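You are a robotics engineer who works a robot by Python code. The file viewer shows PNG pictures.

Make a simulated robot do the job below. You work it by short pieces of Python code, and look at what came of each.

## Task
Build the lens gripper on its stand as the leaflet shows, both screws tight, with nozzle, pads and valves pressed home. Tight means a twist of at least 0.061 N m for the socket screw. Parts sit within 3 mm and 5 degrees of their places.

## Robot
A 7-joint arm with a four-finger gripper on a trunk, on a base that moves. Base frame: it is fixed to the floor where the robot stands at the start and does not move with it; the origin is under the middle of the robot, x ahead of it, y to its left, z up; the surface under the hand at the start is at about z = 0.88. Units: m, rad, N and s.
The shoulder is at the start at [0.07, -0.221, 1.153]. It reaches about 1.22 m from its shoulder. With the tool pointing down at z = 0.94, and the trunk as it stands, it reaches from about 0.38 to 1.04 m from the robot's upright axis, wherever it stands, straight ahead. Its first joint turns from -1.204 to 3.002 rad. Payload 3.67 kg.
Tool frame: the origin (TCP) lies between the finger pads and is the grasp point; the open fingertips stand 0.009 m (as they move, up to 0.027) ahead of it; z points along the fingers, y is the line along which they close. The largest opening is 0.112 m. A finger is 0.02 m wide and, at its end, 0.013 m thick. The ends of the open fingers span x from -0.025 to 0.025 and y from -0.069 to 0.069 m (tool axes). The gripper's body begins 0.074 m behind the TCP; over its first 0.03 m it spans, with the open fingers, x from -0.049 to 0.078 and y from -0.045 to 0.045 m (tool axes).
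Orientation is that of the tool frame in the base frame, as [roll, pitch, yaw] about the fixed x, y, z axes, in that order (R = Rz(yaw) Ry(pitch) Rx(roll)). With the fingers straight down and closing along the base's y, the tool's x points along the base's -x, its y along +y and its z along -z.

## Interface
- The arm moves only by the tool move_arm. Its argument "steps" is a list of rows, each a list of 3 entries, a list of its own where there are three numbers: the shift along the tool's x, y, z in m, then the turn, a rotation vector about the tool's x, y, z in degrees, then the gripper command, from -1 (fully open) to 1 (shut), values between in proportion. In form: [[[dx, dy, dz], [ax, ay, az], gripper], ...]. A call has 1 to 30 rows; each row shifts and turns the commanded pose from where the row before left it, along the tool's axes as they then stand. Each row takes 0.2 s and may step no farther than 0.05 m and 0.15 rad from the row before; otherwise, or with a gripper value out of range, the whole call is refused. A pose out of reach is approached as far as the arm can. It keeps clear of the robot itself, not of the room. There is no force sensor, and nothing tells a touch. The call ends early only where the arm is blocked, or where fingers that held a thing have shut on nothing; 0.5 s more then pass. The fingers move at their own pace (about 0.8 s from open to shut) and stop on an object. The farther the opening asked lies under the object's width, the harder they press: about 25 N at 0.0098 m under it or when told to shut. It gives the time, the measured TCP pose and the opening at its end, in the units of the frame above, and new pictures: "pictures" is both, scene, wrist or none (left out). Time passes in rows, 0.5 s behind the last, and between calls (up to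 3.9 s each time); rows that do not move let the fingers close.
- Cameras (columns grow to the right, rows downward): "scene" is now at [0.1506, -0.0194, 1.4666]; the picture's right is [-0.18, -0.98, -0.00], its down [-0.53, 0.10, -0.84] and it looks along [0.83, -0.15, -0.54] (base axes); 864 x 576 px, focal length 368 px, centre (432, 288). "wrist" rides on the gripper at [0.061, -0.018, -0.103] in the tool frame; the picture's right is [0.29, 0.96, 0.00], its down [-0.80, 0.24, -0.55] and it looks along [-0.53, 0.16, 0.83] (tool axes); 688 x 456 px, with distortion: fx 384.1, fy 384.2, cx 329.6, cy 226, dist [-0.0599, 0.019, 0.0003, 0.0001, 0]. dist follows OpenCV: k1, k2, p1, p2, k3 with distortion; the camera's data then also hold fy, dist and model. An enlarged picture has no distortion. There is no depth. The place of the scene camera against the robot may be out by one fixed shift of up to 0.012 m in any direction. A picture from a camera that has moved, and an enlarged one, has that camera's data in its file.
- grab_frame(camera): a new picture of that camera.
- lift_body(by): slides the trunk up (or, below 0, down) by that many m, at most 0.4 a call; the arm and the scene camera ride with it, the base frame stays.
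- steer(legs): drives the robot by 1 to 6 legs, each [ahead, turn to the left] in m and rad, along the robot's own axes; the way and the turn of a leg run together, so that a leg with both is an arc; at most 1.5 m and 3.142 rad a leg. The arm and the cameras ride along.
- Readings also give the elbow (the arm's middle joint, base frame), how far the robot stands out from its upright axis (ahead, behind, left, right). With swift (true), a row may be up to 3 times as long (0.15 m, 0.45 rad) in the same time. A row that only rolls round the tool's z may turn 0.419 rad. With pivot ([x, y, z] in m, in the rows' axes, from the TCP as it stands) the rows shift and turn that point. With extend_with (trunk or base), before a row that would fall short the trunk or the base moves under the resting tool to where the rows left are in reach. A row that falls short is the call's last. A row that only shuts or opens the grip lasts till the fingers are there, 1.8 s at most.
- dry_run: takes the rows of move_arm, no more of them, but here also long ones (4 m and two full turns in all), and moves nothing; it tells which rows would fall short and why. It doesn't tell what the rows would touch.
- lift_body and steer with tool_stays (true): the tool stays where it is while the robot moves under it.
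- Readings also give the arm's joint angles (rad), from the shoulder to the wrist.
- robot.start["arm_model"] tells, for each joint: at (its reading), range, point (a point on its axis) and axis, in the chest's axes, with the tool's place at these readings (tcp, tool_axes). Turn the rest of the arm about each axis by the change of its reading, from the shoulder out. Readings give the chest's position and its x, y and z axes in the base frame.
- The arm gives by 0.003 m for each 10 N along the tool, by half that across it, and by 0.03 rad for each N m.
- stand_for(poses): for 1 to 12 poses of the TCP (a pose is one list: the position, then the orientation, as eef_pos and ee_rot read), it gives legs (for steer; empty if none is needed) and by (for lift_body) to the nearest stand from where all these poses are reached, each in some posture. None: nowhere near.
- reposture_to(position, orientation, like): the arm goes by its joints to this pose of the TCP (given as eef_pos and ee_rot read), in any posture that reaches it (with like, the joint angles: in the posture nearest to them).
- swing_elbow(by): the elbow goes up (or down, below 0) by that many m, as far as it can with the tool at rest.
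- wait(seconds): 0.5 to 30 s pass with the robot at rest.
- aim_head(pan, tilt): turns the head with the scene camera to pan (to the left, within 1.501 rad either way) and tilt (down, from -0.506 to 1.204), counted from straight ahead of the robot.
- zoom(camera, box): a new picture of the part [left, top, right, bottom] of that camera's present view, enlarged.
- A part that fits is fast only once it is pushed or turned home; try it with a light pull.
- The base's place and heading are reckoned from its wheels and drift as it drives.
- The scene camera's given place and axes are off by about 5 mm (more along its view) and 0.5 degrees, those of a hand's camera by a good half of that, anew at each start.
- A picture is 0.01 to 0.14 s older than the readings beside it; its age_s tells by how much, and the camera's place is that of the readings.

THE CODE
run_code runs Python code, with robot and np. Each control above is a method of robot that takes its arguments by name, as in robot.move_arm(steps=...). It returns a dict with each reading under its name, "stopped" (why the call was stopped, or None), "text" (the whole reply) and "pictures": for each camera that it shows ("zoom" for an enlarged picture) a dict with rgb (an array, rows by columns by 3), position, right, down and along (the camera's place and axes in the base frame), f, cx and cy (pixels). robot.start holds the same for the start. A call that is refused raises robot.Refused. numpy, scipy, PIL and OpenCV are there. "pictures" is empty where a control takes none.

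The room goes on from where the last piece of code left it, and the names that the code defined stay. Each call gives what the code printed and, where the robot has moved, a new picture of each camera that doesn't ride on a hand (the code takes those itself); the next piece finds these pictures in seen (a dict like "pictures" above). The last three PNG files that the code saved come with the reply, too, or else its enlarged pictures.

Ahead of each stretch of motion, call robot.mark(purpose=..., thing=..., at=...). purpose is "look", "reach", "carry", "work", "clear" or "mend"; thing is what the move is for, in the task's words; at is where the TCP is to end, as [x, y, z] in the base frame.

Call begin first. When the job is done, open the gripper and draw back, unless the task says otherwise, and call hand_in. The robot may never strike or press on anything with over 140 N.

Request:
begin()

```text
The code runs in /workdir/runs/start0.
clock: 0.0
eef_pos: [0.4264, -0.5972, 1.1913]
ee_rot: [-3.14, 0.0, -3.141]
opening: 0.112
joint angles: [2.96, 0.019, -0.881, 2.058, 0.157, -0.96, -0.965]
elbow: [0.1862, -0.2596, 1.6627]
trunk travel left (down, up): [-0.601, 0.239]
robot x, y, heading: [0.0019, 0.0006, 0.002]
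stands out: [0.493, 0.28, 0.3, 0.675]
chest position: [0.0003, -0.0005, 1.1543]
chest axes: [[1.0, 0.0, -0.0001], [0.0, 1.0, 0.0004], [0.0001, -0.0004, 1.0]]
head pan, tilt: [-0.185, 0.572]
at 0 s; pictures: scene
```

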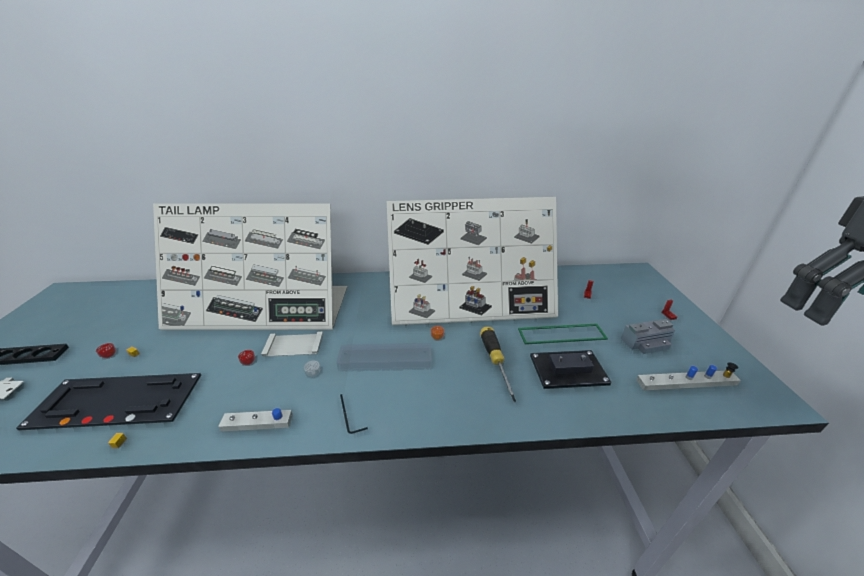

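```python
print(robot.start.keys())
for k,v in robot.start.items():
    if k!='pictures': print(k,v)
z=robot.zoom(camera='scene',box=[380,190,570,330])
print({k:v for k,v in z['pictures']['zoom'].items() if k!='rgb'}, z['pictures']['zoom']['rgb'].shape)
```

```text
dict_keys(['stopped', 'text', 'clock', 'eef_pos', 'ee_rot', 'opening', 'joint angles', 'elbow', 'trunk travel left (down, up)', 'robot x, y, heading', 'stands out', 'chest position', 'chest axes', 'head pan, tilt', 'pictures', 'arm_model'])
stopped None
text clock: 0.0
eef_pos: [0.4264, -0.5972, 1.1913]
ee_rot: [-3.14, 0.0, -3.141]
opening: 0.112
joint angles: [2.96, 0.019, -0.881, 2.058, 0.157, -0.96, -0.965]
elbow: [0.1862, -0.2596, 1.6627]
trunk travel left (down, up): [-0.601, 0.239]
robot x, y, heading: [0.0019, 0.0006, 0.002]
stands out: [0.493, 0.28, 0.3, 0.675]
chest position: [0.0003, -0.0005, 1.1543]
chest axes: [[1.0, 0.0, -0.0001], [0.0, 1.0, 0.0004], [0.0001, -0.0004, 1.0]]
head pan, tilt: [-0.185, 0.572]
clock 0.0
eef_pos [0.4264, -0.5972, 1.1913]
ee_rot [-3.14, 0.0, -3.141]
opening 0.112
joint angles [2.96, 0.019, -0.881, 2.058, 0.157, -0.96, -0.965]
elbow [0.1862, -0.2596, 1.6627]
trunk travel left (down, up) [-0.601, 0.239]
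robot x, y, heading [0.0019, 0.0006, 0.002]
stands out [0.493, 0.28, 0.3, 0.675]
chest position [0.0003, -0.0005, 1.1543]
chest axes [[1.0, 0.0, -0.0001], [0.0, 1.0, 0.0004], [0.0001, -0.0004, 1.0]]
head pan, tilt [-0.185, 0.572]
arm_model {'at': [2.96008, 0.0192, -0.88174, 2.05687, 0.15673, -0.95976, -0.96552], 'range': [[-1.15192, 2.96706], [-0.40143, 2.56563], [-2.56563, 2.56563], [0.03491, 2.51327], [-2.86234, 2.86234], [-2.00713, 2.00713], [-3.00197, 3.00197]], 'point': [[0.0699, -0.1357, 0.0001], [0.0699, -0.221, 0.0002], [0.098, -0.2239, 0.1536], [0.1865, -0.259, 0.5068], [0.2746, -0.3762, 0.4483], [0.4267, -0.5961, 0.2612], [0.4268, -0.5961, 0.2062]], 'axis': [[0.0, -1.0, 0.0004], [0.9836, -0.0001, -0.1805], [0.1805, -0.0187, 0.9834], [0.7614, 0.6356, -0.1276], [0.4662, -0.6736, -0.5735], [-0.8224, -0.569, -0.0002], [0.0004, -0.0001, -1.0]], 'slides': [False, False, False, False, False, False, False], 'tcp': [0.4268, -0.5961, 0.0397], 'tool_axes': [[-1.0, 0.0, -0.0004], [0.0, 1.0, -0.0001], [0.0004, -0.0001, -1.0]]}
{'position': array([ 0.1506, -0.0194,  1.4666]), 'right': array([-1.835e-01, -9.830e-01, -4.000e-04]), 'down': array([-0.533 ,  0.0999, -0.8402]), 'along': array([ 0.826 , -0.154 , -0.5423]), 'f': 1514.5, 'cx': 255.1, 'cy': 403.2, 'age_s': 0.049} (576, 864, 3)
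at 0 s; pictures: 002_zoom.png
```

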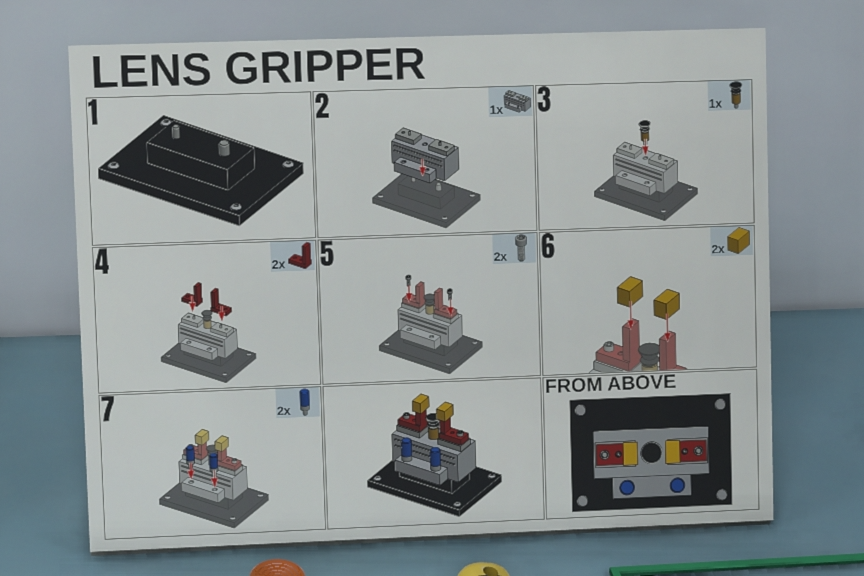

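```python
from PIL import Image
import cv2
def zs(box,name,cam='scene'):
    z=robot.zoom(camera=cam,box=box)['pictures']['zoom']
    Image.fromarray(z['rgb']).save(name); return z
zs([388,208,478,268],'a.png'); zs([470,205,560,265],'b.png'); zs([388,243,478,303],'c.png')
```

```text
at 0 s; pictures: a.png, b.png, c.png
```

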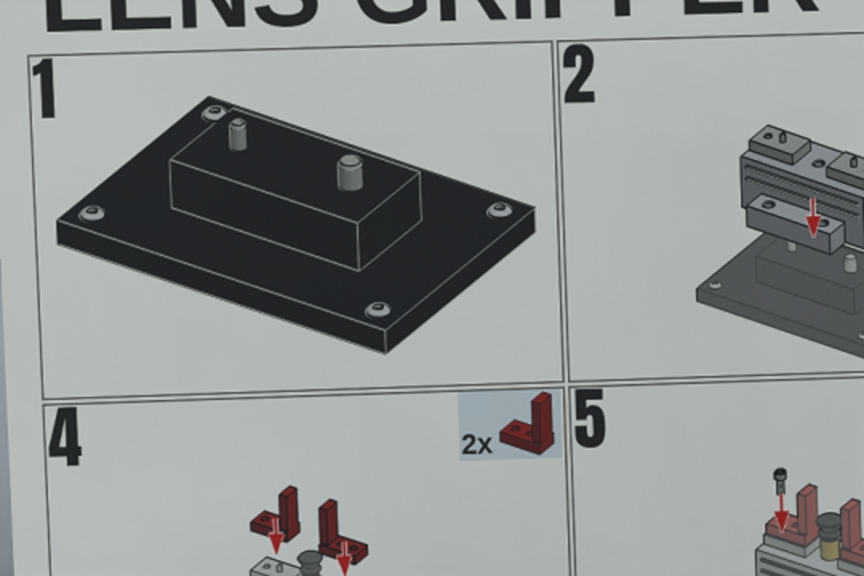

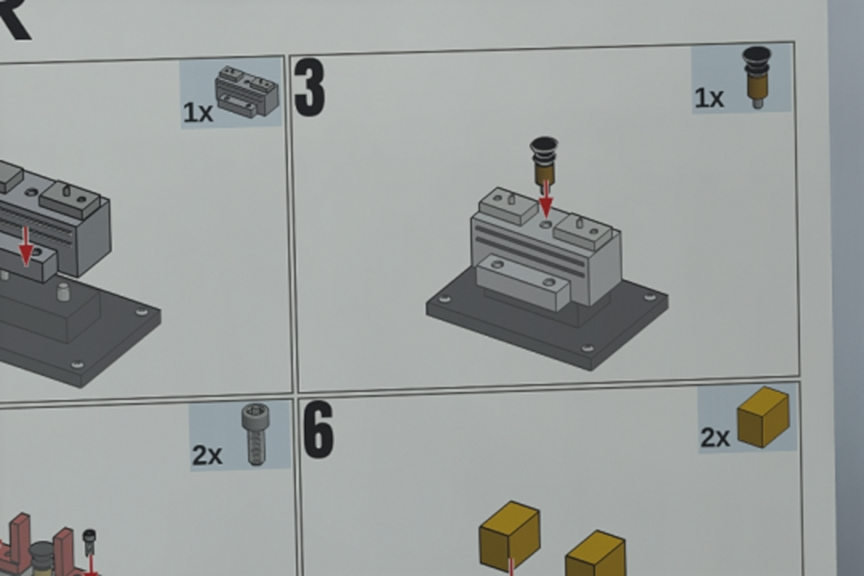

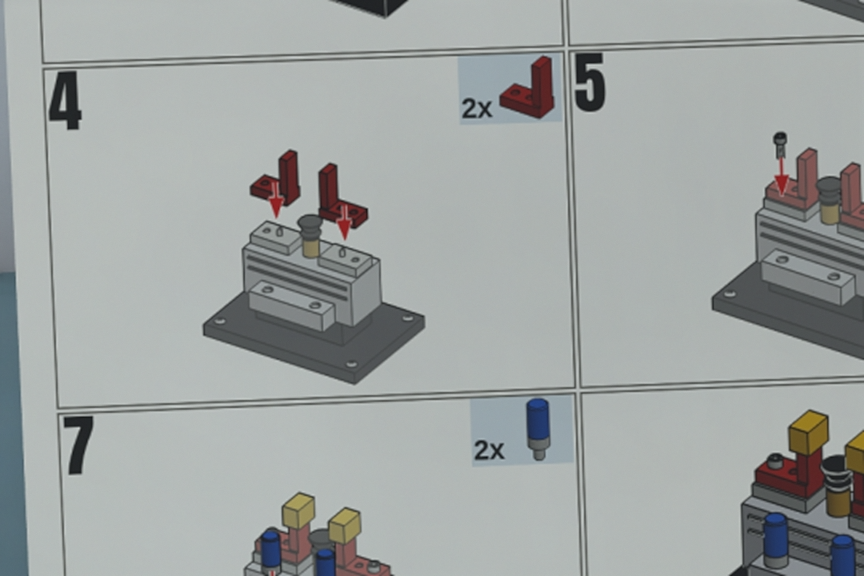

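```python
zs([443,243,506,285],'a.png'); zs([498,243,561,285],'b.png'); zs([498,278,561,320],'c.png')
```

```text
at 0 s; pictures: a.png, b.png, c.png
```

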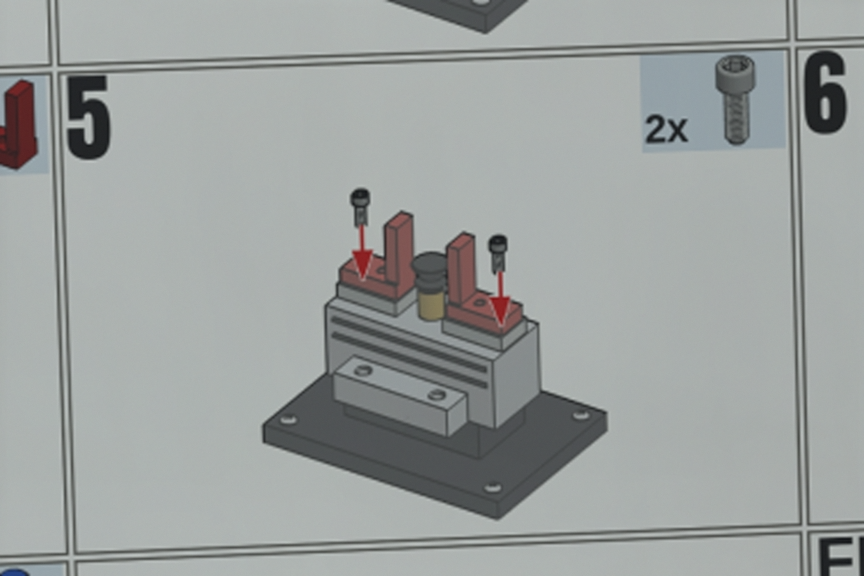

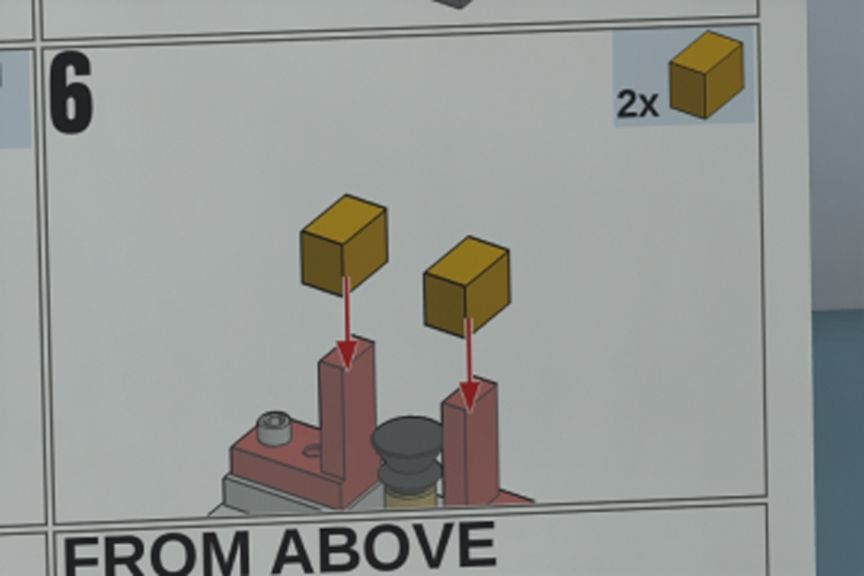

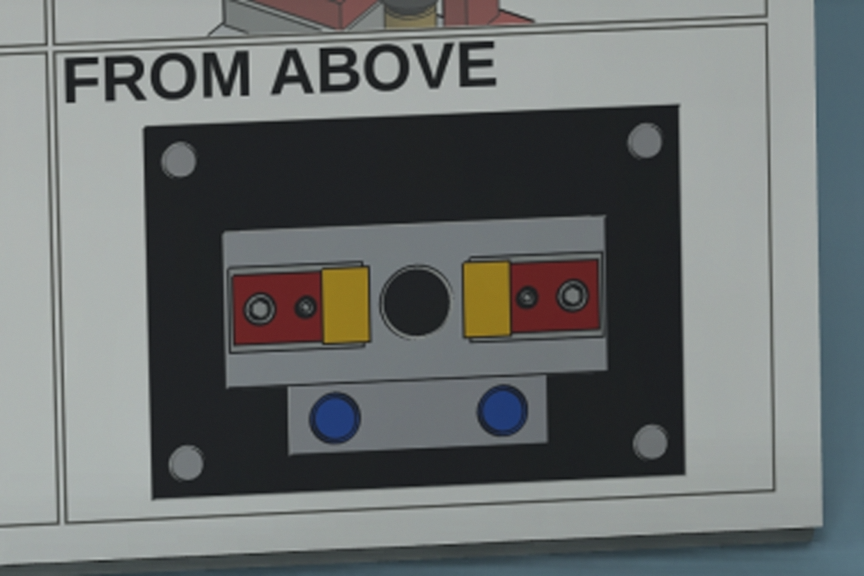

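```python
zs([445,280,508,322],'a.png'); zs([390,282,453,324],'b.png'); zs([443,208,506,250],'c.png')
```

```text
at 0 s; pictures: a.png, b.png, c.png
```

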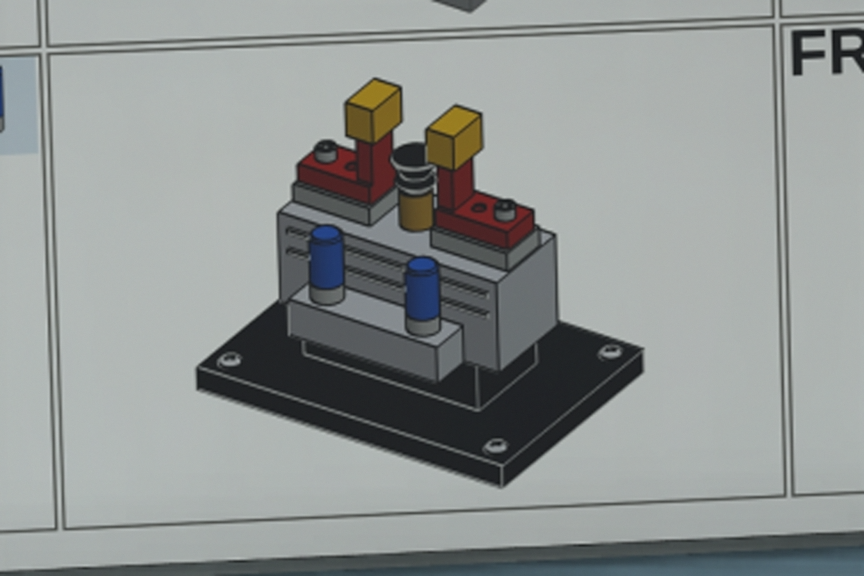

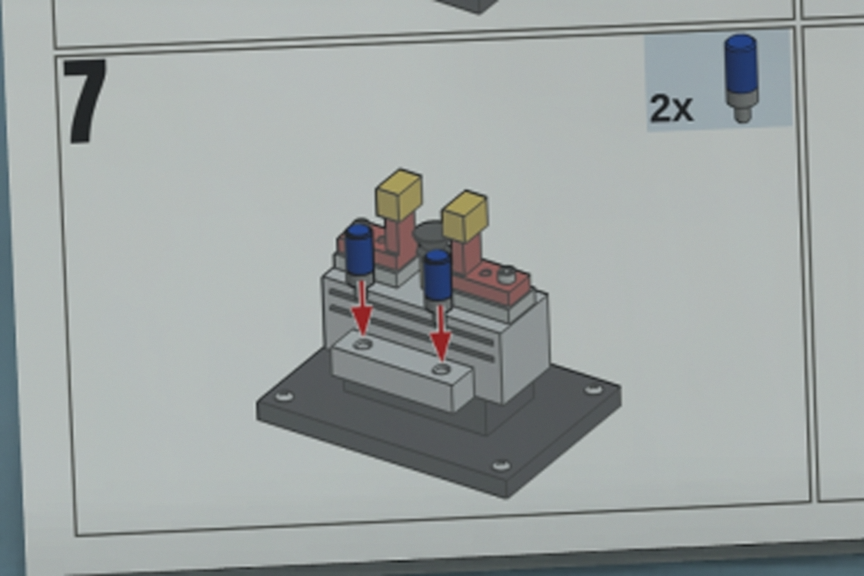

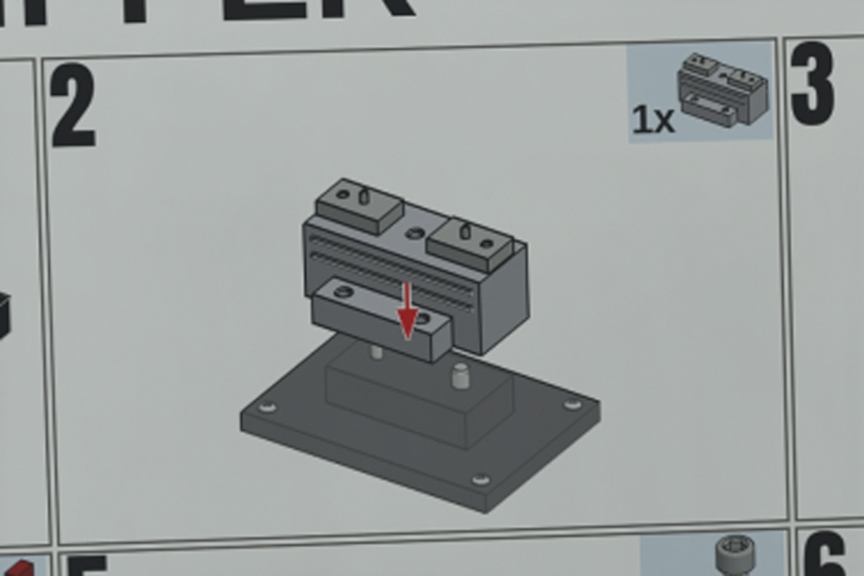

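```python
zs([510,320,630,400],'a.png'); zs([625,320,745,400],'b.png'); zs([570,270,690,350],'c.png')
```

```text
at 0 s; pictures: a.png, b.png, c.png
```

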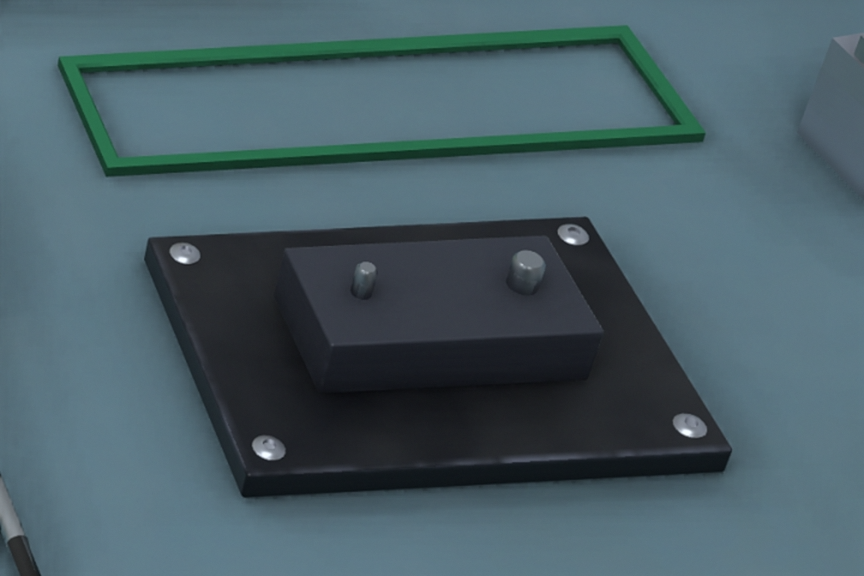

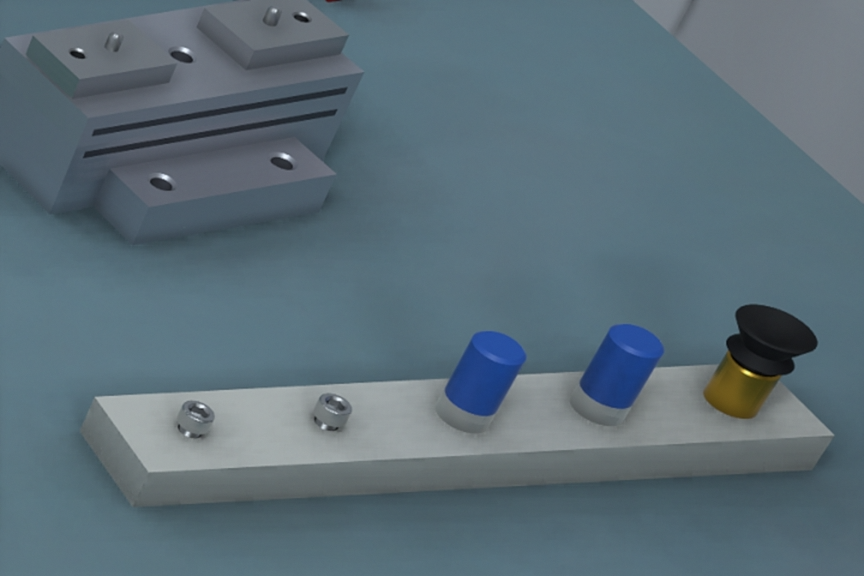

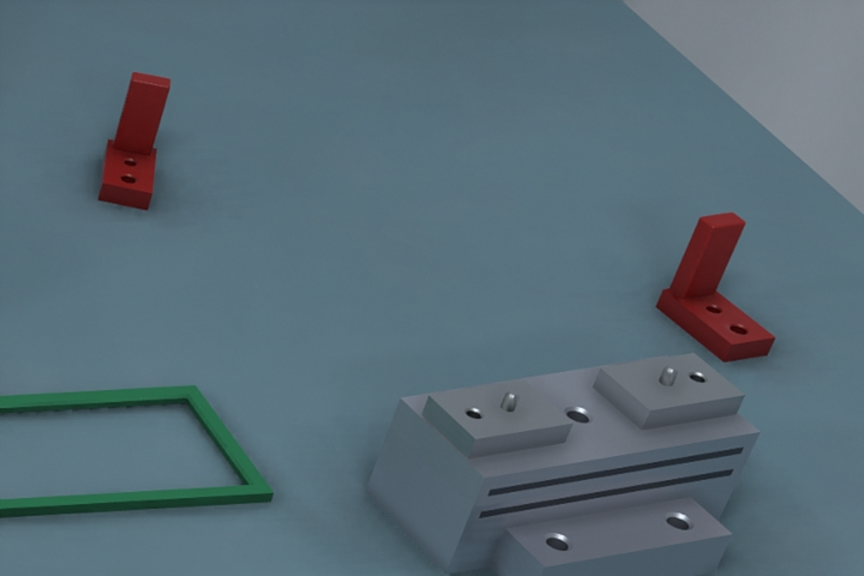

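```python
zs([0,320,210,460],'a.png'); zs([200,330,380,450],'b.png'); zs([400,310,550,410],'c.png')
```

```text
at 0 s; pictures: a.png, b.png, c.png
```

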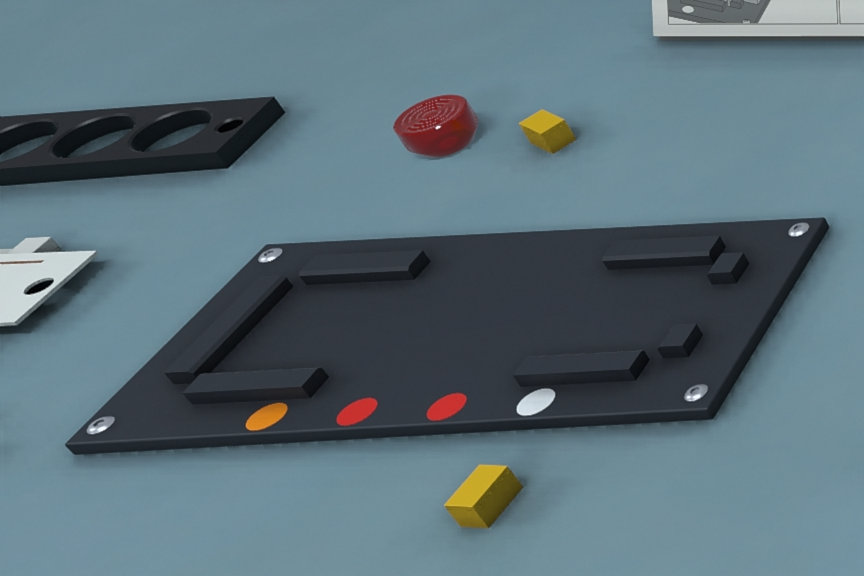

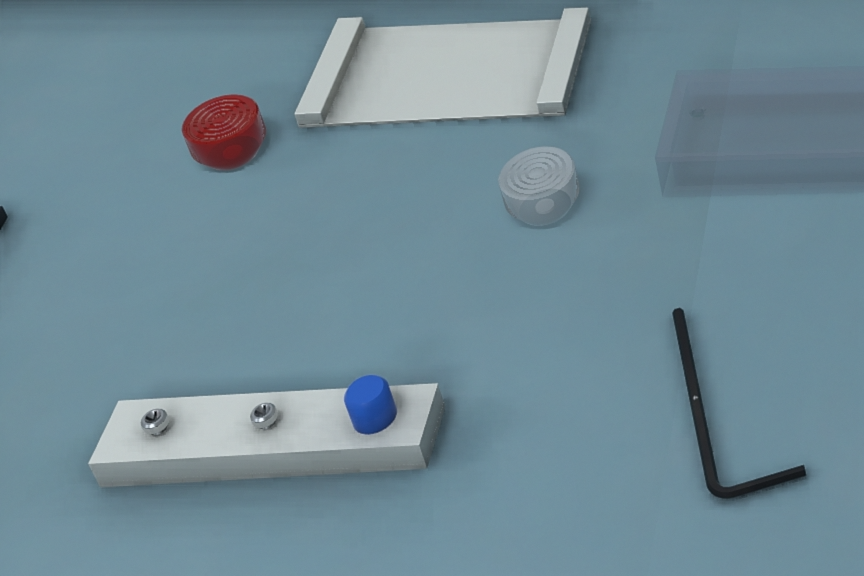

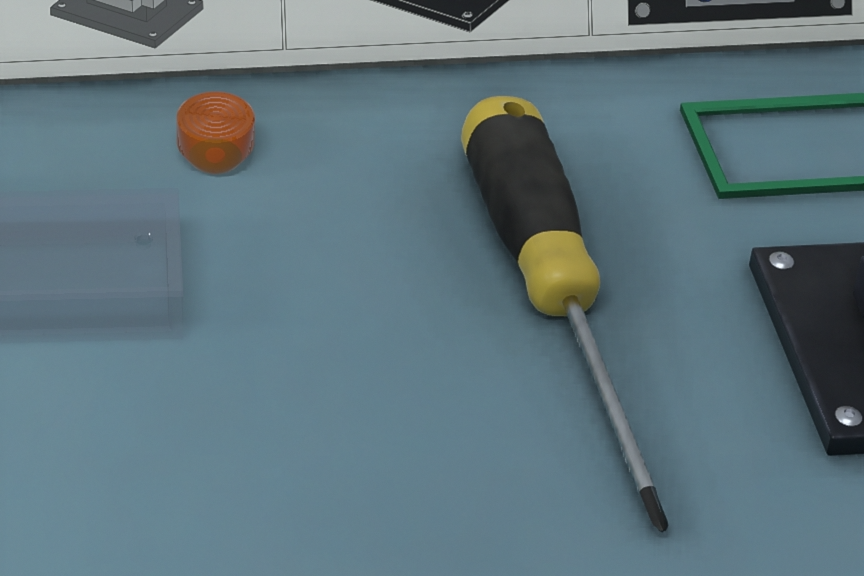

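```python
w=robot.grab_frame(camera='wrist')['pictures']['wrist']
Image.fromarray(w['rgb']).save('a.png'); print({k:v for k,v in w.items() if k!='rgb'})
zs([700,190,864,340],'b.png')
S0=robot.start['pictures']['scene']
def ray(p,u,v):
    if 'dist' in p and p.get('dist') is not None:
        K=np.array([[p['f'],0,p['cx']],[0,p.get('fy',p['f']),p['cy']],[0,0,1]])
        x,y=cv2.undistortPoints(np.array([[[u,v]]],float),K,np.array(p['dist'],float))[0,0]
    else:
        x,y=(u-p['cx'])/p['f'],(v-p['cy'])/p['f']
    d=np.array(p['along'])+x*np.array(p['right'])+y*np.array(p['down'])
    return np.array(p['position']),d/np.linalg.norm(d)
def bp(p,u,v,z):
    o,d=ray(p,u,v); return o+d*(z-o[2])/d[2]
np.set_printoptions(precision=4,suppress=True,linewidth=150)
for n,(u,v) in dict(stand=(570,370),body=(650,345),jaw1=(588,295),jaw2=(670,315),rack=(690,383),key=(347,420),pad1=(133,353),pad2=(117,442),tFR=(828,423),tBR=(648,263),tFL=(0,474),tBL=(55,283)).items():
    print(n,bp(S0,u,v,0.88))
```

```text
{'position': array([ 0.3659, -0.6151,  1.2953]), 'right': array([-2.879e-01,  9.577e-01,  3.000e-04]), 'down': array([0.7975, 0.2397, 0.5536]), 'along': array([ 0.5302,  0.1596, -0.8327]), 'f': 384.1, 'cx': 329.6, 'cy': 226.0, 'fy': 384.2, 'dist': array([-0.0599,  0.019 ,  0.0003,  0.0001,  0.    ]), 'model': 'radial', 'age_s': 0.016}
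stand [ 0.6639 -0.4216  0.88  ]
body [ 0.7042 -0.6479  0.88  ]
jaw1 [ 0.9259 -0.6168  0.88  ]
jaw2 [ 0.7994 -0.7789  0.88  ]
rack [ 0.583  -0.6506  0.88  ]
key [0.6216 0.0563 0.88  ]
pad1 [0.8992 0.5432 0.88  ]
pad2 [0.6496 0.4592 0.88  ]
tFR [ 0.4492 -0.8294  0.88  ]
tBR [ 1.0623 -0.9107  0.88  ]
tFL [0.6192 0.618  0.88  ]
tBL [1.2798 0.9221 0.88  ]
at 0 s; pictures: a.png, b.png
```

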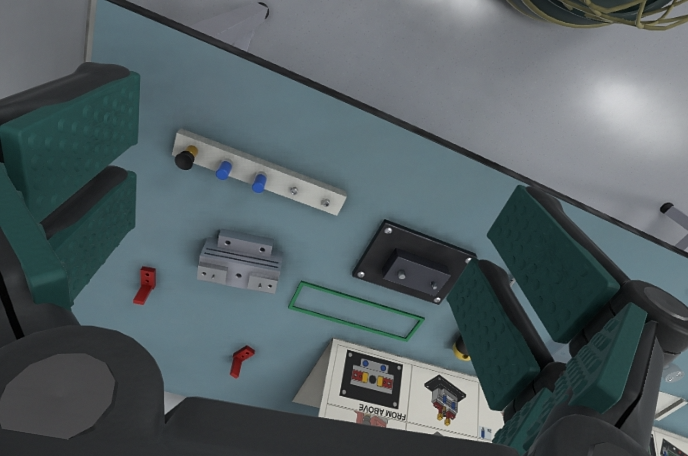

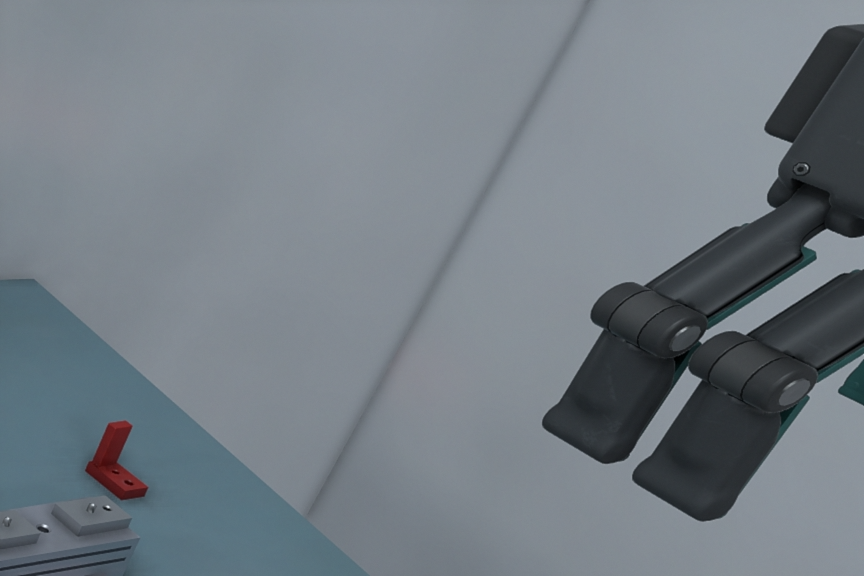

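```python
from scipy.spatial.transform import Rotation as Rot
import pickle,os
PICS={}
ST=dict(last=robot.start)
def Z(name,box,cam='wrist',save=True):
    r=robot.zoom(camera=cam,box=[float(b) for b in box]); z=r['pictures']['zoom']; z['cam']=cam; z['box']=box
    z['tcp']=np.array(ST['last']['eef_pos']); z['rot']=np.array(ST['last']['ee_rot'])
    PICS[name]=z
    if save: Image.fromarray(z['rgb']).save(name+'.png')
    return z
r=robot.zoom(camera='wrist',box=[340,205,490,305]); print(r.keys(), r['text'])
Z('w0_stand',[340,210,490,310]);Z('w0_body',[175,215,295,295]);Z('w0_rack',[165,110,355,237]);
print({k:v for k,v in PICS['w0_stand'].items() if k!='rgb'})
```

```text
dict_keys(['stopped', 'text', '4.47 times; it has an f, cx and cy of its own', 'pictures']) 4.47 times; it has an f, cx and cy of its own
{'position': array([ 0.3659, -0.6151,  1.2953]), 'right': array([-0.2879,  0.9577,  0.0003]), 'down': array([0.7975, 0.2397, 0.5536]), 'along': array([ 0.5302,  0.1596, -0.8327]), 'f': 1715.9, 'cx': -42.0, 'cy': 72.4, 'age_s': 0.016, 'cam': 'wrist', 'box': [340, 210, 490, 310], 'tcp': array([ 0.4264, -0.5972,  1.1913]), 'rot': array([-3.14 ,  0.   , -3.141])}
at 0 s; pictures: w0_stand.png, w0_body.png, w0_rack.png
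```

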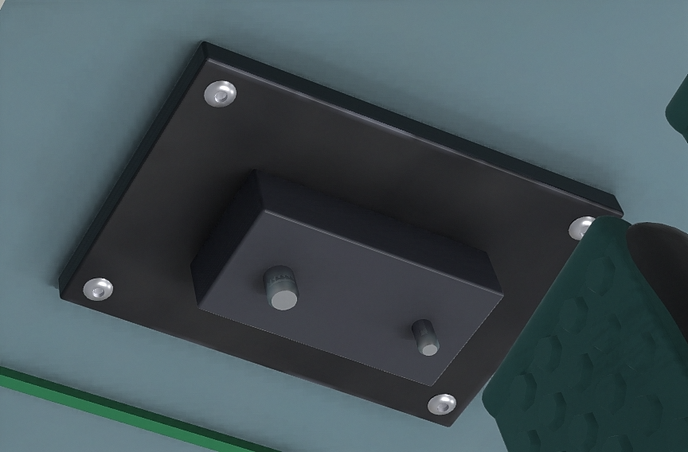

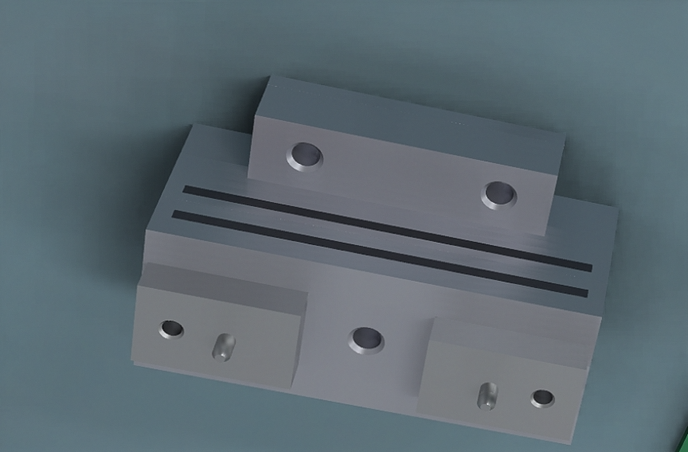

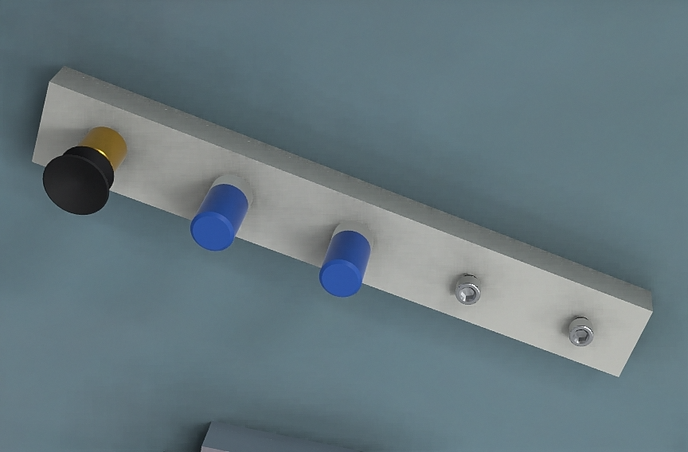

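```python
Z('s0_stand',[510,320,630,400],'scene',False);Z('s0_rack',[625,320,745,400],'scene',False);Z('s0_jaws',[570,270,690,350],'scene',False)
Z('s0_left',[0,320,210,460],'scene',False);Z('s0_key',[200,330,380,450],'scene',False)
def tri(obs):
    A=np.zeros((3,3));b=np.zeros(3);rs=[]
    for n,u,v in obs:
        o,d=ray(PICS[n] if isinstance(n,str) else n,u,v);M=np.eye(3)-np.outer(d,d);A+=M;b+=M@o;rs.append((o,M))
    X=np.linalg.solve(A,b)
    return X,np.array([np.linalg.norm(M@(X-o)) for o,M in rs])
F={
'bigpin':[('s0_stand',528,258),('w0_stand',284,300)],
'smallpin':[('s0_stand',366,267),('w0_stand',430,349)],
'blkFR':[('s0_stand',602,332),('w0_stand',264,210)],
'blkFL':[('s0_stand',332,345),('w0_stand',503,294)],
'blkBL':[('s0_stand',286,248),('w0_stand',432,386)],
'blkBR':[('s0_stand',546,236),('w0_stand',197,306)],
'plFR':[('s0_stand',732,450),('w0_stand',209,58)],
'plFRb':[('s0_stand',724,471),('w0_stand',204,41)],
'plBR':[('s0_stand',588,217),('w0_stand',60,297)],
'plBL':[('s0_stand',148,238),('w0_stand',451,426)],
'bodyC':[('s0_rack',181,54),('w0_body',366,340)],
'bodyVL':[('s0_rack',162,182),('w0_body',499,195)],
'bodyVR':[('s0_rack',283,161),('w0_body',305,156)],
'bodySL':[('s0_rack',77,53),('w0_body',543,398)],
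'bodySR':[('s0_rack',302,17),('w0_body',172,329)],
'bodyPL':[('s0_rack',116,36),('w0_body',487,404)],
'bodyPR':[('s0_rack',274,11),('w0_body',221,355)],
'bodyFL':[('s0_rack',87,111),('w0_body',602,316)],
'bodyFR':[('s0_rack',363,71),('w0_body',146,230)],
'bodyBL':[('s0_rack',6,39),('w0_body',570,444)],
'manFL':[('s0_rack',148,207),('w0_body',557,175)],
'manFR':[('s0_rack',336,173),('w0_body',255,114)],
'scr1':[('s0_rack',198,411),('w0_rack',581,335)],
'scr2':[('s0_rack',335,404),('w0_rack',467,294)],
'val1':[('s0_rack',497,348),('w0_rack',341,278)],
'val2':[('s0_rack',635,341),('w0_rack',212,231)],
'noz':[('s0_rack',776,328),('w0_rack',76,185)],
'rackFL':[('s0_rack',148,472),('w0_rack',652,312)],
'rackFR':[('s0_rack',832,435),('w0_rack',50,81)],
'rackBL':[('s0_rack',96,397),('w0_rack',619,376)],
}
P0={}
for k,o in F.items():
    X,e=tri(o);P0[k]=X;print(k,X,e)
Z('w0_jaws',[120,255,270,385]);
```

```text
bigpin [ 0.6494 -0.4341  0.9295] [0.0027 0.0027]
smallpin [ 0.6548 -0.3863  0.9292] [0.0027 0.0027]
blkFR [ 0.6278 -0.4473  0.9191] [0.0024 0.0024]
blkFL [ 0.6371 -0.3691  0.9189] [0.0026 0.0026]
blkBL [ 0.6757 -0.3734  0.9196] [0.0027 0.0027]
blkBR [ 0.6668 -0.4523  0.9191] [0.0027 0.0027]
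plFR [ 0.5961 -0.4736  0.8995] [0.0023 0.0023]
plFRb [ 0.5963 -0.4739  0.8907] [0.0024 0.0024]
plBR [ 0.6909 -0.4852  0.8995] [0.0027 0.0027]
plBL [ 0.7071 -0.3466  0.8992] [0.003 0.003]
bodyC [ 0.7065 -0.633   0.9301] [0.0027 0.0027]
bodyVL [ 0.6761 -0.6121  0.9064] [0.0025 0.0025]
bodyVR [ 0.6776 -0.656   0.9066] [0.0025 0.0025]
bodySL [ 0.7045 -0.5919  0.9382] [0.0027 0.0027]
bodySR [ 0.7072 -0.6737  0.9388] [0.0025 0.0025]
bodyPL [ 0.7046 -0.6038  0.9434] [0.0025 0.0025]
bodyPR [ 0.7073 -0.662   0.943 ] [0.0023 0.0023]
bodyFL [ 0.6843 -0.5837  0.9314] [0.0036 0.0036]
bodyFR [ 0.6882 -0.6836  0.9306] [0.0024 0.0024]
bodyBL [ 0.7236 -0.5825  0.9305] [0.0024 0.0024]
manFL [ 0.667  -0.6006  0.906 ] [0.0025 0.0025]
manFR [ 0.6693 -0.6683  0.9067] [0.0026 0.0026]
scr1 [ 0.5845 -0.5535  0.9115] [0.0025 0.0025]
scr2 [ 0.5801 -0.5932  0.9115] [0.0022 0.0022]
val1 [ 0.5751 -0.6325  0.9309] [0.0022 0.0022]
val2 [ 0.5704 -0.6723  0.931 ] [0.0022 0.0022]
noz [ 0.5654 -0.7117  0.9339] [0.0021 0.0021]
rackFL [ 0.5733 -0.5321  0.9037] [0.0022 0.0022]
rackFR [ 0.5496 -0.7297  0.9045] [0.0023 0.0023]
rackBL [ 0.6003 -0.5353  0.9044] [0.0024 0.0024]
at 0 s; pictures: w0_jaws.png
```

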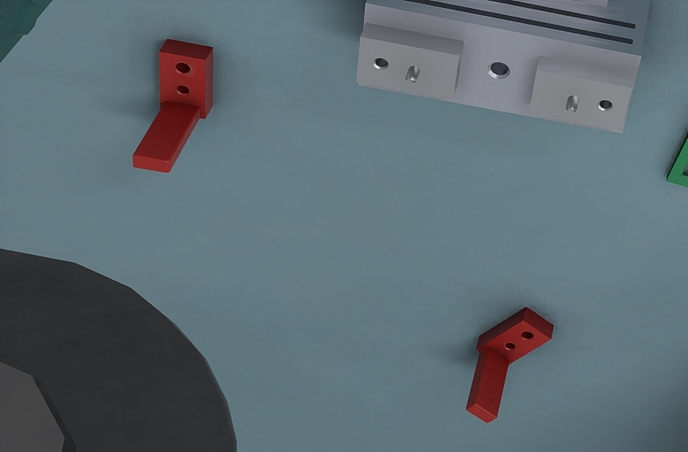

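```python
Z('w0_fL',[0,55,180,255]);Z('w0_fR',[430,170,640,370]);
def RT(psi,tilt=0):
    # tool pointing down, tool +x at azimuth psi (deg)
    p=np.radians(psi); x=np.array([np.cos(p),np.sin(p),0]); z=np.array([0,0,-1.]); y=np.cross(z,x)
    R=np.c_[x,y,z]
    return R@Rot.from_euler('y',tilt,degrees=True).as_matrix()
def rpy(R): return Rot.from_matrix(R).as_euler('xyz')
def Rm(e): return Rot.from_euler('xyz',e).as_matrix()
print(rpy(RT(180)))
print(tri([('s0_jaws',130,162),('w0_jaws',510,346)]),tri([('s0_jaws',128,179),('w0_jaws',527,335)]),tri([('s0_jaws',151,77),('w0_jaws',482,413)]))
print(tri([('s0_jaws',714,309),('w0_jaws',183,90)]),tri([('s0_jaws',739,329),('w0_jaws',183,68)]),tri([('s0_jaws',722,220),('w0_jaws',152,163)]))
print(bp(PICS['s0_left'],542,121,0.90),bp(PICS['s0_left'],478,485,0.90))
poses=[[0.652,-0.41,0.97,*rpy(RT(173))],[0.652,-0.41,1.1,*rpy(RT(173))],[0.91,-0.61,0.92,*rpy(RT(150))],[0.79,-0.77,0.92,*rpy(RT(190))],[0.88,0.53,0.92,*rpy(RT(200))],[0.64,0.45,0.92,*rpy(RT(180))],[0.62,0.056,0.91,*rpy(RT(180))],[0.58,-0.55,0.93,*rpy(RT(180))]]
print(robot.stand_for(poses=[[float(a) for a in p] for p in poses]))
for p in poses: print(p[:3],robot.stand_for(poses=[[float(a) for a in p]])['text'])
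```

```text
[3.1416 0.     3.1416]
(array([ 0.9069, -0.6015,  0.899 ]), array([0.0032, 0.0032])) (array([ 0.897 , -0.5951,  0.8985]), array([0.0032, 0.0032])) (array([ 0.9154, -0.6071,  0.9312]), array([0.0036, 0.0036]))
(array([ 0.7825, -0.756 ,  0.8992]), array([0.0026, 0.0026])) (array([ 0.7705, -0.7564,  0.8991]), array([0.0027, 0.0027])) (array([ 0.7933, -0.7555,  0.9302]), array([0.0028, 0.0028]))
[0.8871 0.5325 0.9   ] [0.6418 0.4485 0.9   ]
{'stopped': None, 'text': 'legs: [[0.0, 0.321], [0.2372, 0.0], [0.0, -0.059]]\nby: 0.2', 'legs': [[0.0, 0.321], [0.2372, 0.0], [0.0, -0.059]], 'by': 0.2, 'pictures': {}}
[0.652, -0.41, 0.97] legs: []
by: 0.0
[0.652, -0.41, 1.1] legs: []
by: 0.0
[0.91, -0.61, 0.92] legs: [[0.15, 0.0]]
by: 0.0
[0.79, -0.77, 0.92] legs: [[0.0, -0.785], [0.1061, 0.0], [0.0, 0.785]]
by: 0.0
[0.88, 0.53, 0.92] legs: [[0.0, 0.785], [0.3182, 0.0], [0.0, -0.785]]
by: 0.0
[0.64, 0.45, 0.92] legs: [[0.0, 0.785], [0.1061, 0.0], [0.0, -0.785]]
by: 0.1
[0.62, 0.056, 0.91] legs: []
by: 0.0
[0.58, -0.55, 0.93] legs: []
by: 0.0
at 0 s; pictures: scene, w0_fL.png, w0_fR.png
```

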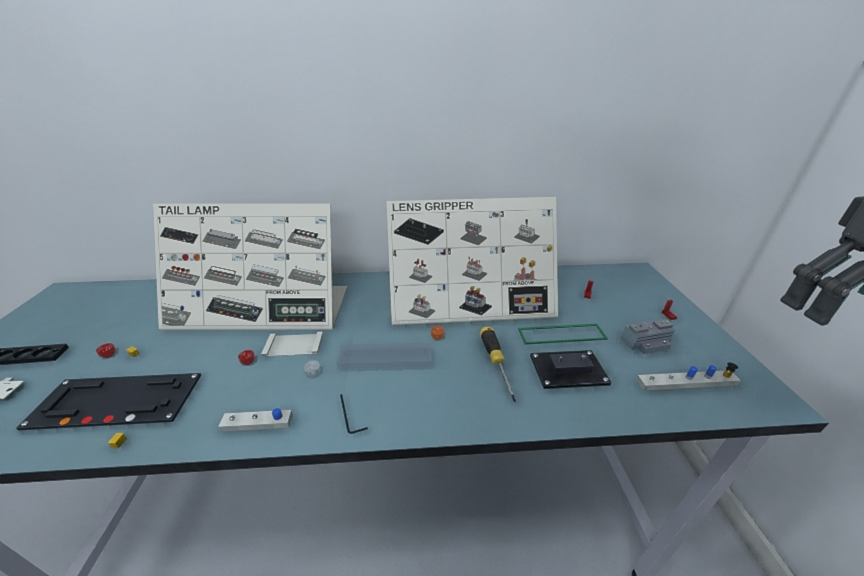

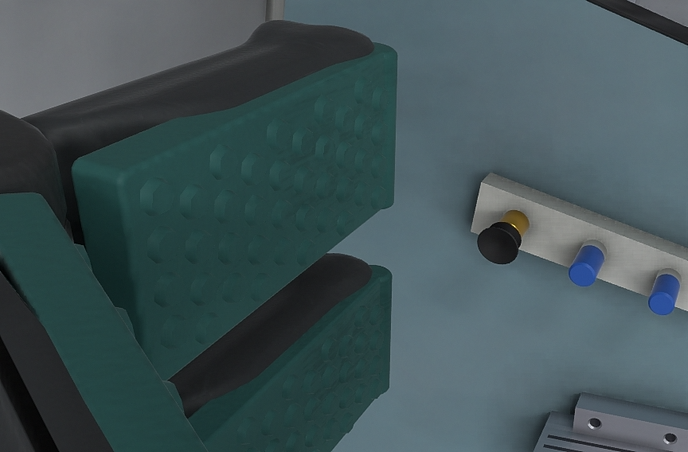

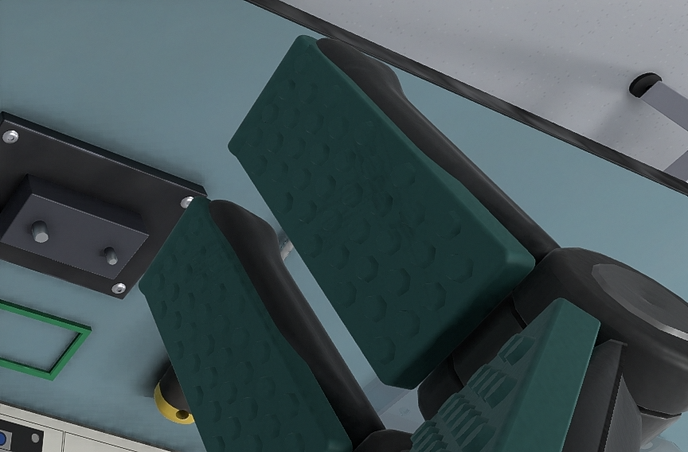

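```python
def toolray(p,u,v):
    o,d=ray(p,u,v);R=Rm(p['rot']);return R.T@(o-p['tcp']),R.T@d
def tplane(p,u,v,ax,val):
    o,d=toolray(p,u,v);return o+d*(val-o[ax])/d[ax]
for u,v in [(398,44),(394,205),(392,266),(389,390),(120,172)]: print(tplane(PICS['w0_fL'],u,v,1,-0.056))
for u,v in [(299,34),(227,148),(194,195),(139,285),(505,262),(387,388)]: print(tplane(PICS['w0_fR'],u,v,1,0.056))
AM=robot.start['arm_model']
q0=np.array(AM['at']);PT=np.array(AM['point']);AX=np.array(AM['axis']);AX/=np.linalg.norm(AX,axis=1)[:,None];RG=np.array(AM['range'])
def fk(q):
    R=np.eye(3);t=np.zeros(3);pts=[]
    for i in range(7):
        pts.append(R@PT[i]+t)
        Ri=Rot.from_rotvec(AX[i]*(q[i]-q0[i])).as_matrix();ti=PT[i]-Ri@PT[i]
        t=R@ti+t;R=R@Ri
    return R@np.array(AM['tcp'])+t,R@np.array(AM['tool_axes']).T,np.array(pts)
def rows_to(p0,R0,p1,R1,g):
    return [[(R0.T@(np.array(p1)-p0)).tolist(),Rot.from_matrix(R0.T@R1).as_rotvec(degrees=True).tolist(),g]]
p0=np.array(robot.start['eef_pos']);R0=Rm(robot.start['ee_rot'])
for p,psi in [([0.705,-0.633,0.94],92),([0.705,-0.633,0.94],272),([0.652,-0.41,0.97],83),([0.652,-0.41,0.97],263),([0.915,-0.61,0.92],148),([0.80,-0.76,0.92],182),([0.64,0.45,0.92],180)]:
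    r=robot.dry_run(steps=rows_to(p0,R0,p,RT(psi),-1));print(p,psi,r['text'])
```

```text
[ 0.0291 -0.056  -0.0079]
[ 0.0101 -0.056  -0.0081]
[ 0.0018 -0.056  -0.0083]
[-0.0176 -0.056  -0.0085]
[ 0.03   -0.056  -0.0512]
[0.0242 0.056  0.0042]
[0.0034 0.056  0.0039]
[-0.0069  0.056   0.0046]
[-0.0275  0.056   0.0039]
[ 0.0243  0.056  -0.0437]
[ 0.0052  0.056  -0.044 ]
[0.705, -0.633, 0.94] 92 every row is in reach
[0.705, -0.633, 0.94] 272 every row is in reach
[0.652, -0.41, 0.97] 83 every row is in reach
[0.652, -0.41, 0.97] 263 every row is in reach
[0.915, -0.61, 0.92] 148 every row is in reach
[0.8, -0.76, 0.92] 182 every row is in reach
[0.64, 0.45, 0.92] 180 would fall short: row 1 (row 1: the arm would meet the robot's body; short by 0.872 m and 0.0 rad; no clear posture reaches the last pose from here; it does with the base 0.3 m ahead and 0.0 to the left and the trunk moved by -0.3; it does with the tool turned by [0.192, 0.192, 0.0] rad about the base axes; with extend_with the robot looks for a place from which the rows are in reach)
at 0 s; pictures: scene
```

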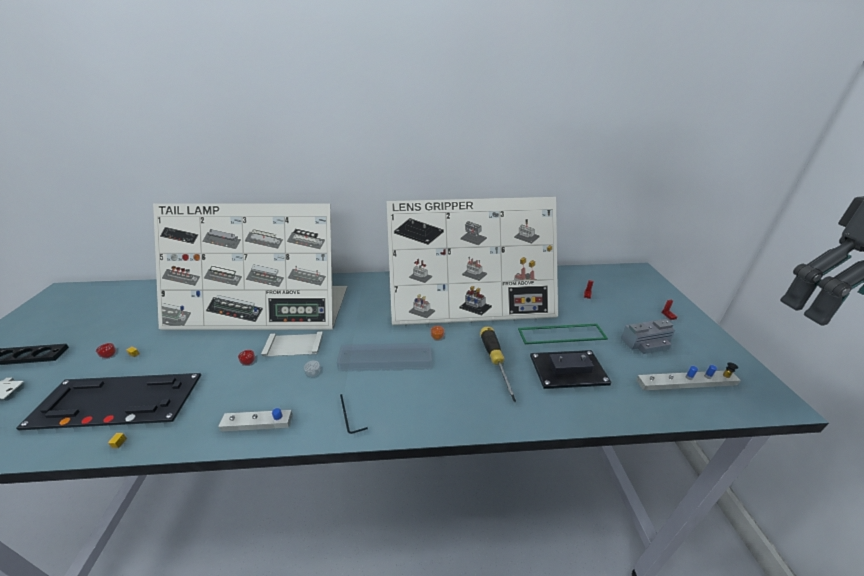

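```python
from scipy.spatial.transform import Slerp
from scipy.optimize import least_squares
ST['p']=np.array(robot.start['eef_pos']);ST['R']=RT(180);ST['g']=-1.0
LOG=[]
def G(w): return float(np.clip(1-w/0.056,-1,1))
def mkrows(poses):
    p,R=ST['p'].copy(),ST['R'].copy();rows=[]
    for p1,R1,g in poses:
        rows.append([(R.T@(p1-p)).tolist(),Rot.from_matrix(R.T@R1).as_rotvec(degrees=True).tolist(),float(g)]);p,R=p1,R1
    return rows
def plan(wps):
    # wps: (pos or None, R or None, g or None, max step)
    p,R,g=ST['p'].copy(),ST['R'].copy(),ST['g'];out=[]
    for w in wps:
        p1=p if w[0] is None else np.array(w[0],float);R1=R if w[1] is None else w[1];g1=g if w[2] is None else w[2]
        st=w[3] if len(w)>3 else 0.045
        rv=Rot.from_matrix(R.T@R1).as_rotvec()
        n=max(1,int(np.ceil(np.linalg.norm(p1-p)/st-1e-6)),int(np.ceil(np.linalg.norm(rv)/0.145)))
        for i in range(1,n+1):
            s=i/n;out.append((p+(p1-p)*s,R@Rot.from_rotvec(rv*s).as_matrix(),g+(g1-g)*s))
        p,R,g=p1,R1,g1
    return out
def psi_of(R): return np.degrees(np.arctan2(R[1,0],R[0,0]))%360
def report(r):
    ST['last']=r;e=np.array(r['eef_pos'])-ST['p'];er=Rot.from_matrix(Rm(r['ee_rot'])@ST['R'].T).as_rotvec()
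    LOG.append((r['clock'],ST['p'].copy(),ST['R'].copy(),np.array(r['eef_pos']),np.array(r['ee_rot']),r['opening'],r['joint angles'],r['chest position']))
    print('t',r['clock'],'stop',r['stopped'],'cmd',ST['p'],'psi %.1f'%psi_of(ST['R']),'err mm',np.round(e*1e3,1),'mrad',np.round(er*1e3,1),'open',r['opening'],'q7',r['joint angles'][6],'chest',r['chest position'][2])
def run(poses):
    rows=mkrows(poses);assert len(rows)<=30,len(rows)
    r=robot.move_arm(steps=rows)
    ST['p'],ST['R'],ST['g']=poses[-1][0].copy(),poses[-1][1].copy(),poses[-1][2]
    report(r)
    if r['stopped']: print(r['text'])
    return r
def go(*wps): return run(plan(wps))
def dry(*wps): print(robot.dry_run(steps=mkrows(plan(wps)))['text'])
def mark(p,t,at): robot.mark(purpose=p,thing=t,at=[float(a) for a in at])
def W(name,cam='wrist',save=True):
    z=robot.grab_frame(camera=cam)['pictures'][cam];z['cam']=cam
    z['tcp']=np.array(ST['last']['eef_pos']); z['rot']=np.array(ST['last']['ee_rot']);z['cp']=ST['p'].copy();z['cR']=ST['R'].copy()
    PICS[name]=z;ST[cam]=z
    if save: Image.fromarray(z['rgb']).save(name+'.png')
    return z
def Z(name,box,cam='wrist',save=True):
    z=robot.zoom(camera=cam,box=[float(b) for b in box])['pictures']['zoom']; z['cam']=cam; z['box']=box
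    z['tcp']=np.array(ST['last']['eef_pos']); z['rot']=np.array(ST['last']['ee_rot']);z['cp']=ST['p'].copy();z['cR']=ST['R'].copy()
    PICS[name]=z
    if save: Image.fromarray(z['rgb']).save(name+'.png')
    return z
def mosaic(name,box=None,cam='wrist',k=4):
    # undistorted k-times picture of a region, stitched from zooms
    Wd,Ht=(688,456) if cam=='wrist' else (864,576)
    if box is None: box=[0,0,Wd,Ht]
    bw,bh=Wd/k,Ht/k
    nx=max(1,int(np.ceil((box[2]-box[0]-bw)/(bw*0.93)))+1);ny=max(1,int(np.ceil((box[3]-box[1]-bh)/(bh*0.93)))+1)
    T=[]
    for y in np.linspace(box[1],max(box[1],box[3]-bh),ny):
        for x in np.linspace(box[0],max(box[0],box[2]-bw),nx):
            x=min(max(x,0),Wd-bw);y=min(max(y,0),Ht-bh)
            T.append(Z('_t',[x,y,x+bw,y+bh],cam,False))
    f=(384.1 if cam=='wrist' else 368)*k
    x0=min((0-t['cx'])/t['f'] for t in T);x1=max((t['rgb'].shape[1]-t['cx'])/t['f'] for t in T)
    y0=min((0-t['cy'])/t['f'] for t in T);y1=max((t['rgb'].shape[0]-t['cy'])/t['f'] for t in T)
    cx,cy=-x0*f,-y0*f;w,h=int((x1-x0)*f),int((y1-y0)*f)
    acc=np.zeros((h,w,3),np.float32);ws=np.zeros((h,w),np.float32)
    for t in T:
        s=f/t['f'];M=np.array([[s,0,cx-s*t['cx']],[0,s,cy-s*t['cy']]])
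        hh,ww=t['rgb'].shape[:2]
        wt=np.minimum.outer(np.minimum(np.arange(hh),np.arange(hh)[::-1]),np.minimum(np.arange(ww),np.arange(ww)[::-1])).astype(np.float32)
        wt=cv2.warpAffine(np.clip(wt-1,0,30),M,(w,h));acc+=cv2.warpAffine(t['rgb'].astype(np.float32),M,(w,h),flags=cv2.INTER_CUBIC)*wt[...,None];ws+=wt
    m=dict(T[0]);m.update(rgb=np.clip(acc/np.maximum(ws,1e-6)[...,None],0,255).astype(np.uint8),f=f,cx=cx,cy=cy,box=box,open=ST['last']['opening'])
    PICS[name]=m;return m
import time
t=time.time(); m=mosaic('m0'); print(time.time()-t, m['rgb'].shape)
mark('reach','gripper body',[0.705,-0.633,0.93])
r=go(([0.58,-0.615,1.10],RT(228),-1))
W('w1');print(r['text'])
```

```text
29.628320693969727 (1910, 2889, 3)
t 1.9 stop None cmd [ 0.58  -0.615  1.1  ] psi 228.0 err mm [0.3 1.  0.6] mrad [ 5.4 -0.   0.8] open 0.112 q7 -1.669 chest 1.1519
clock: 1.9
eef_pos: [0.5803, -0.614, 1.1006]
ee_rot: [3.138, 0.004, -2.303]
opening: 0.112
joint angles: [2.704, 0.168, -0.696, 1.834, 0.208, -0.878, -1.669]
elbow: [0.3098, -0.3312, 1.5989]
joints allow a turn about the tool's z of: [5.411, -1.92]
trunk travel left (down, up): [-0.601, 0.239]
robot x, y, heading: [0.0019, 0.0006, 0.002]
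stands out: [0.653, 0.28, 0.3, 0.696]
chest position: [0.0003, -0.0002, 1.1519]
chest axes: [[1.0, 0.0, 0.0001], [0.0, 1.0, -0.0002], [-0.0001, 0.0002, 1.0]]
head pan, tilt: [-0.185, 0.572]
at 2 s; pictures: scene, w1.png
```

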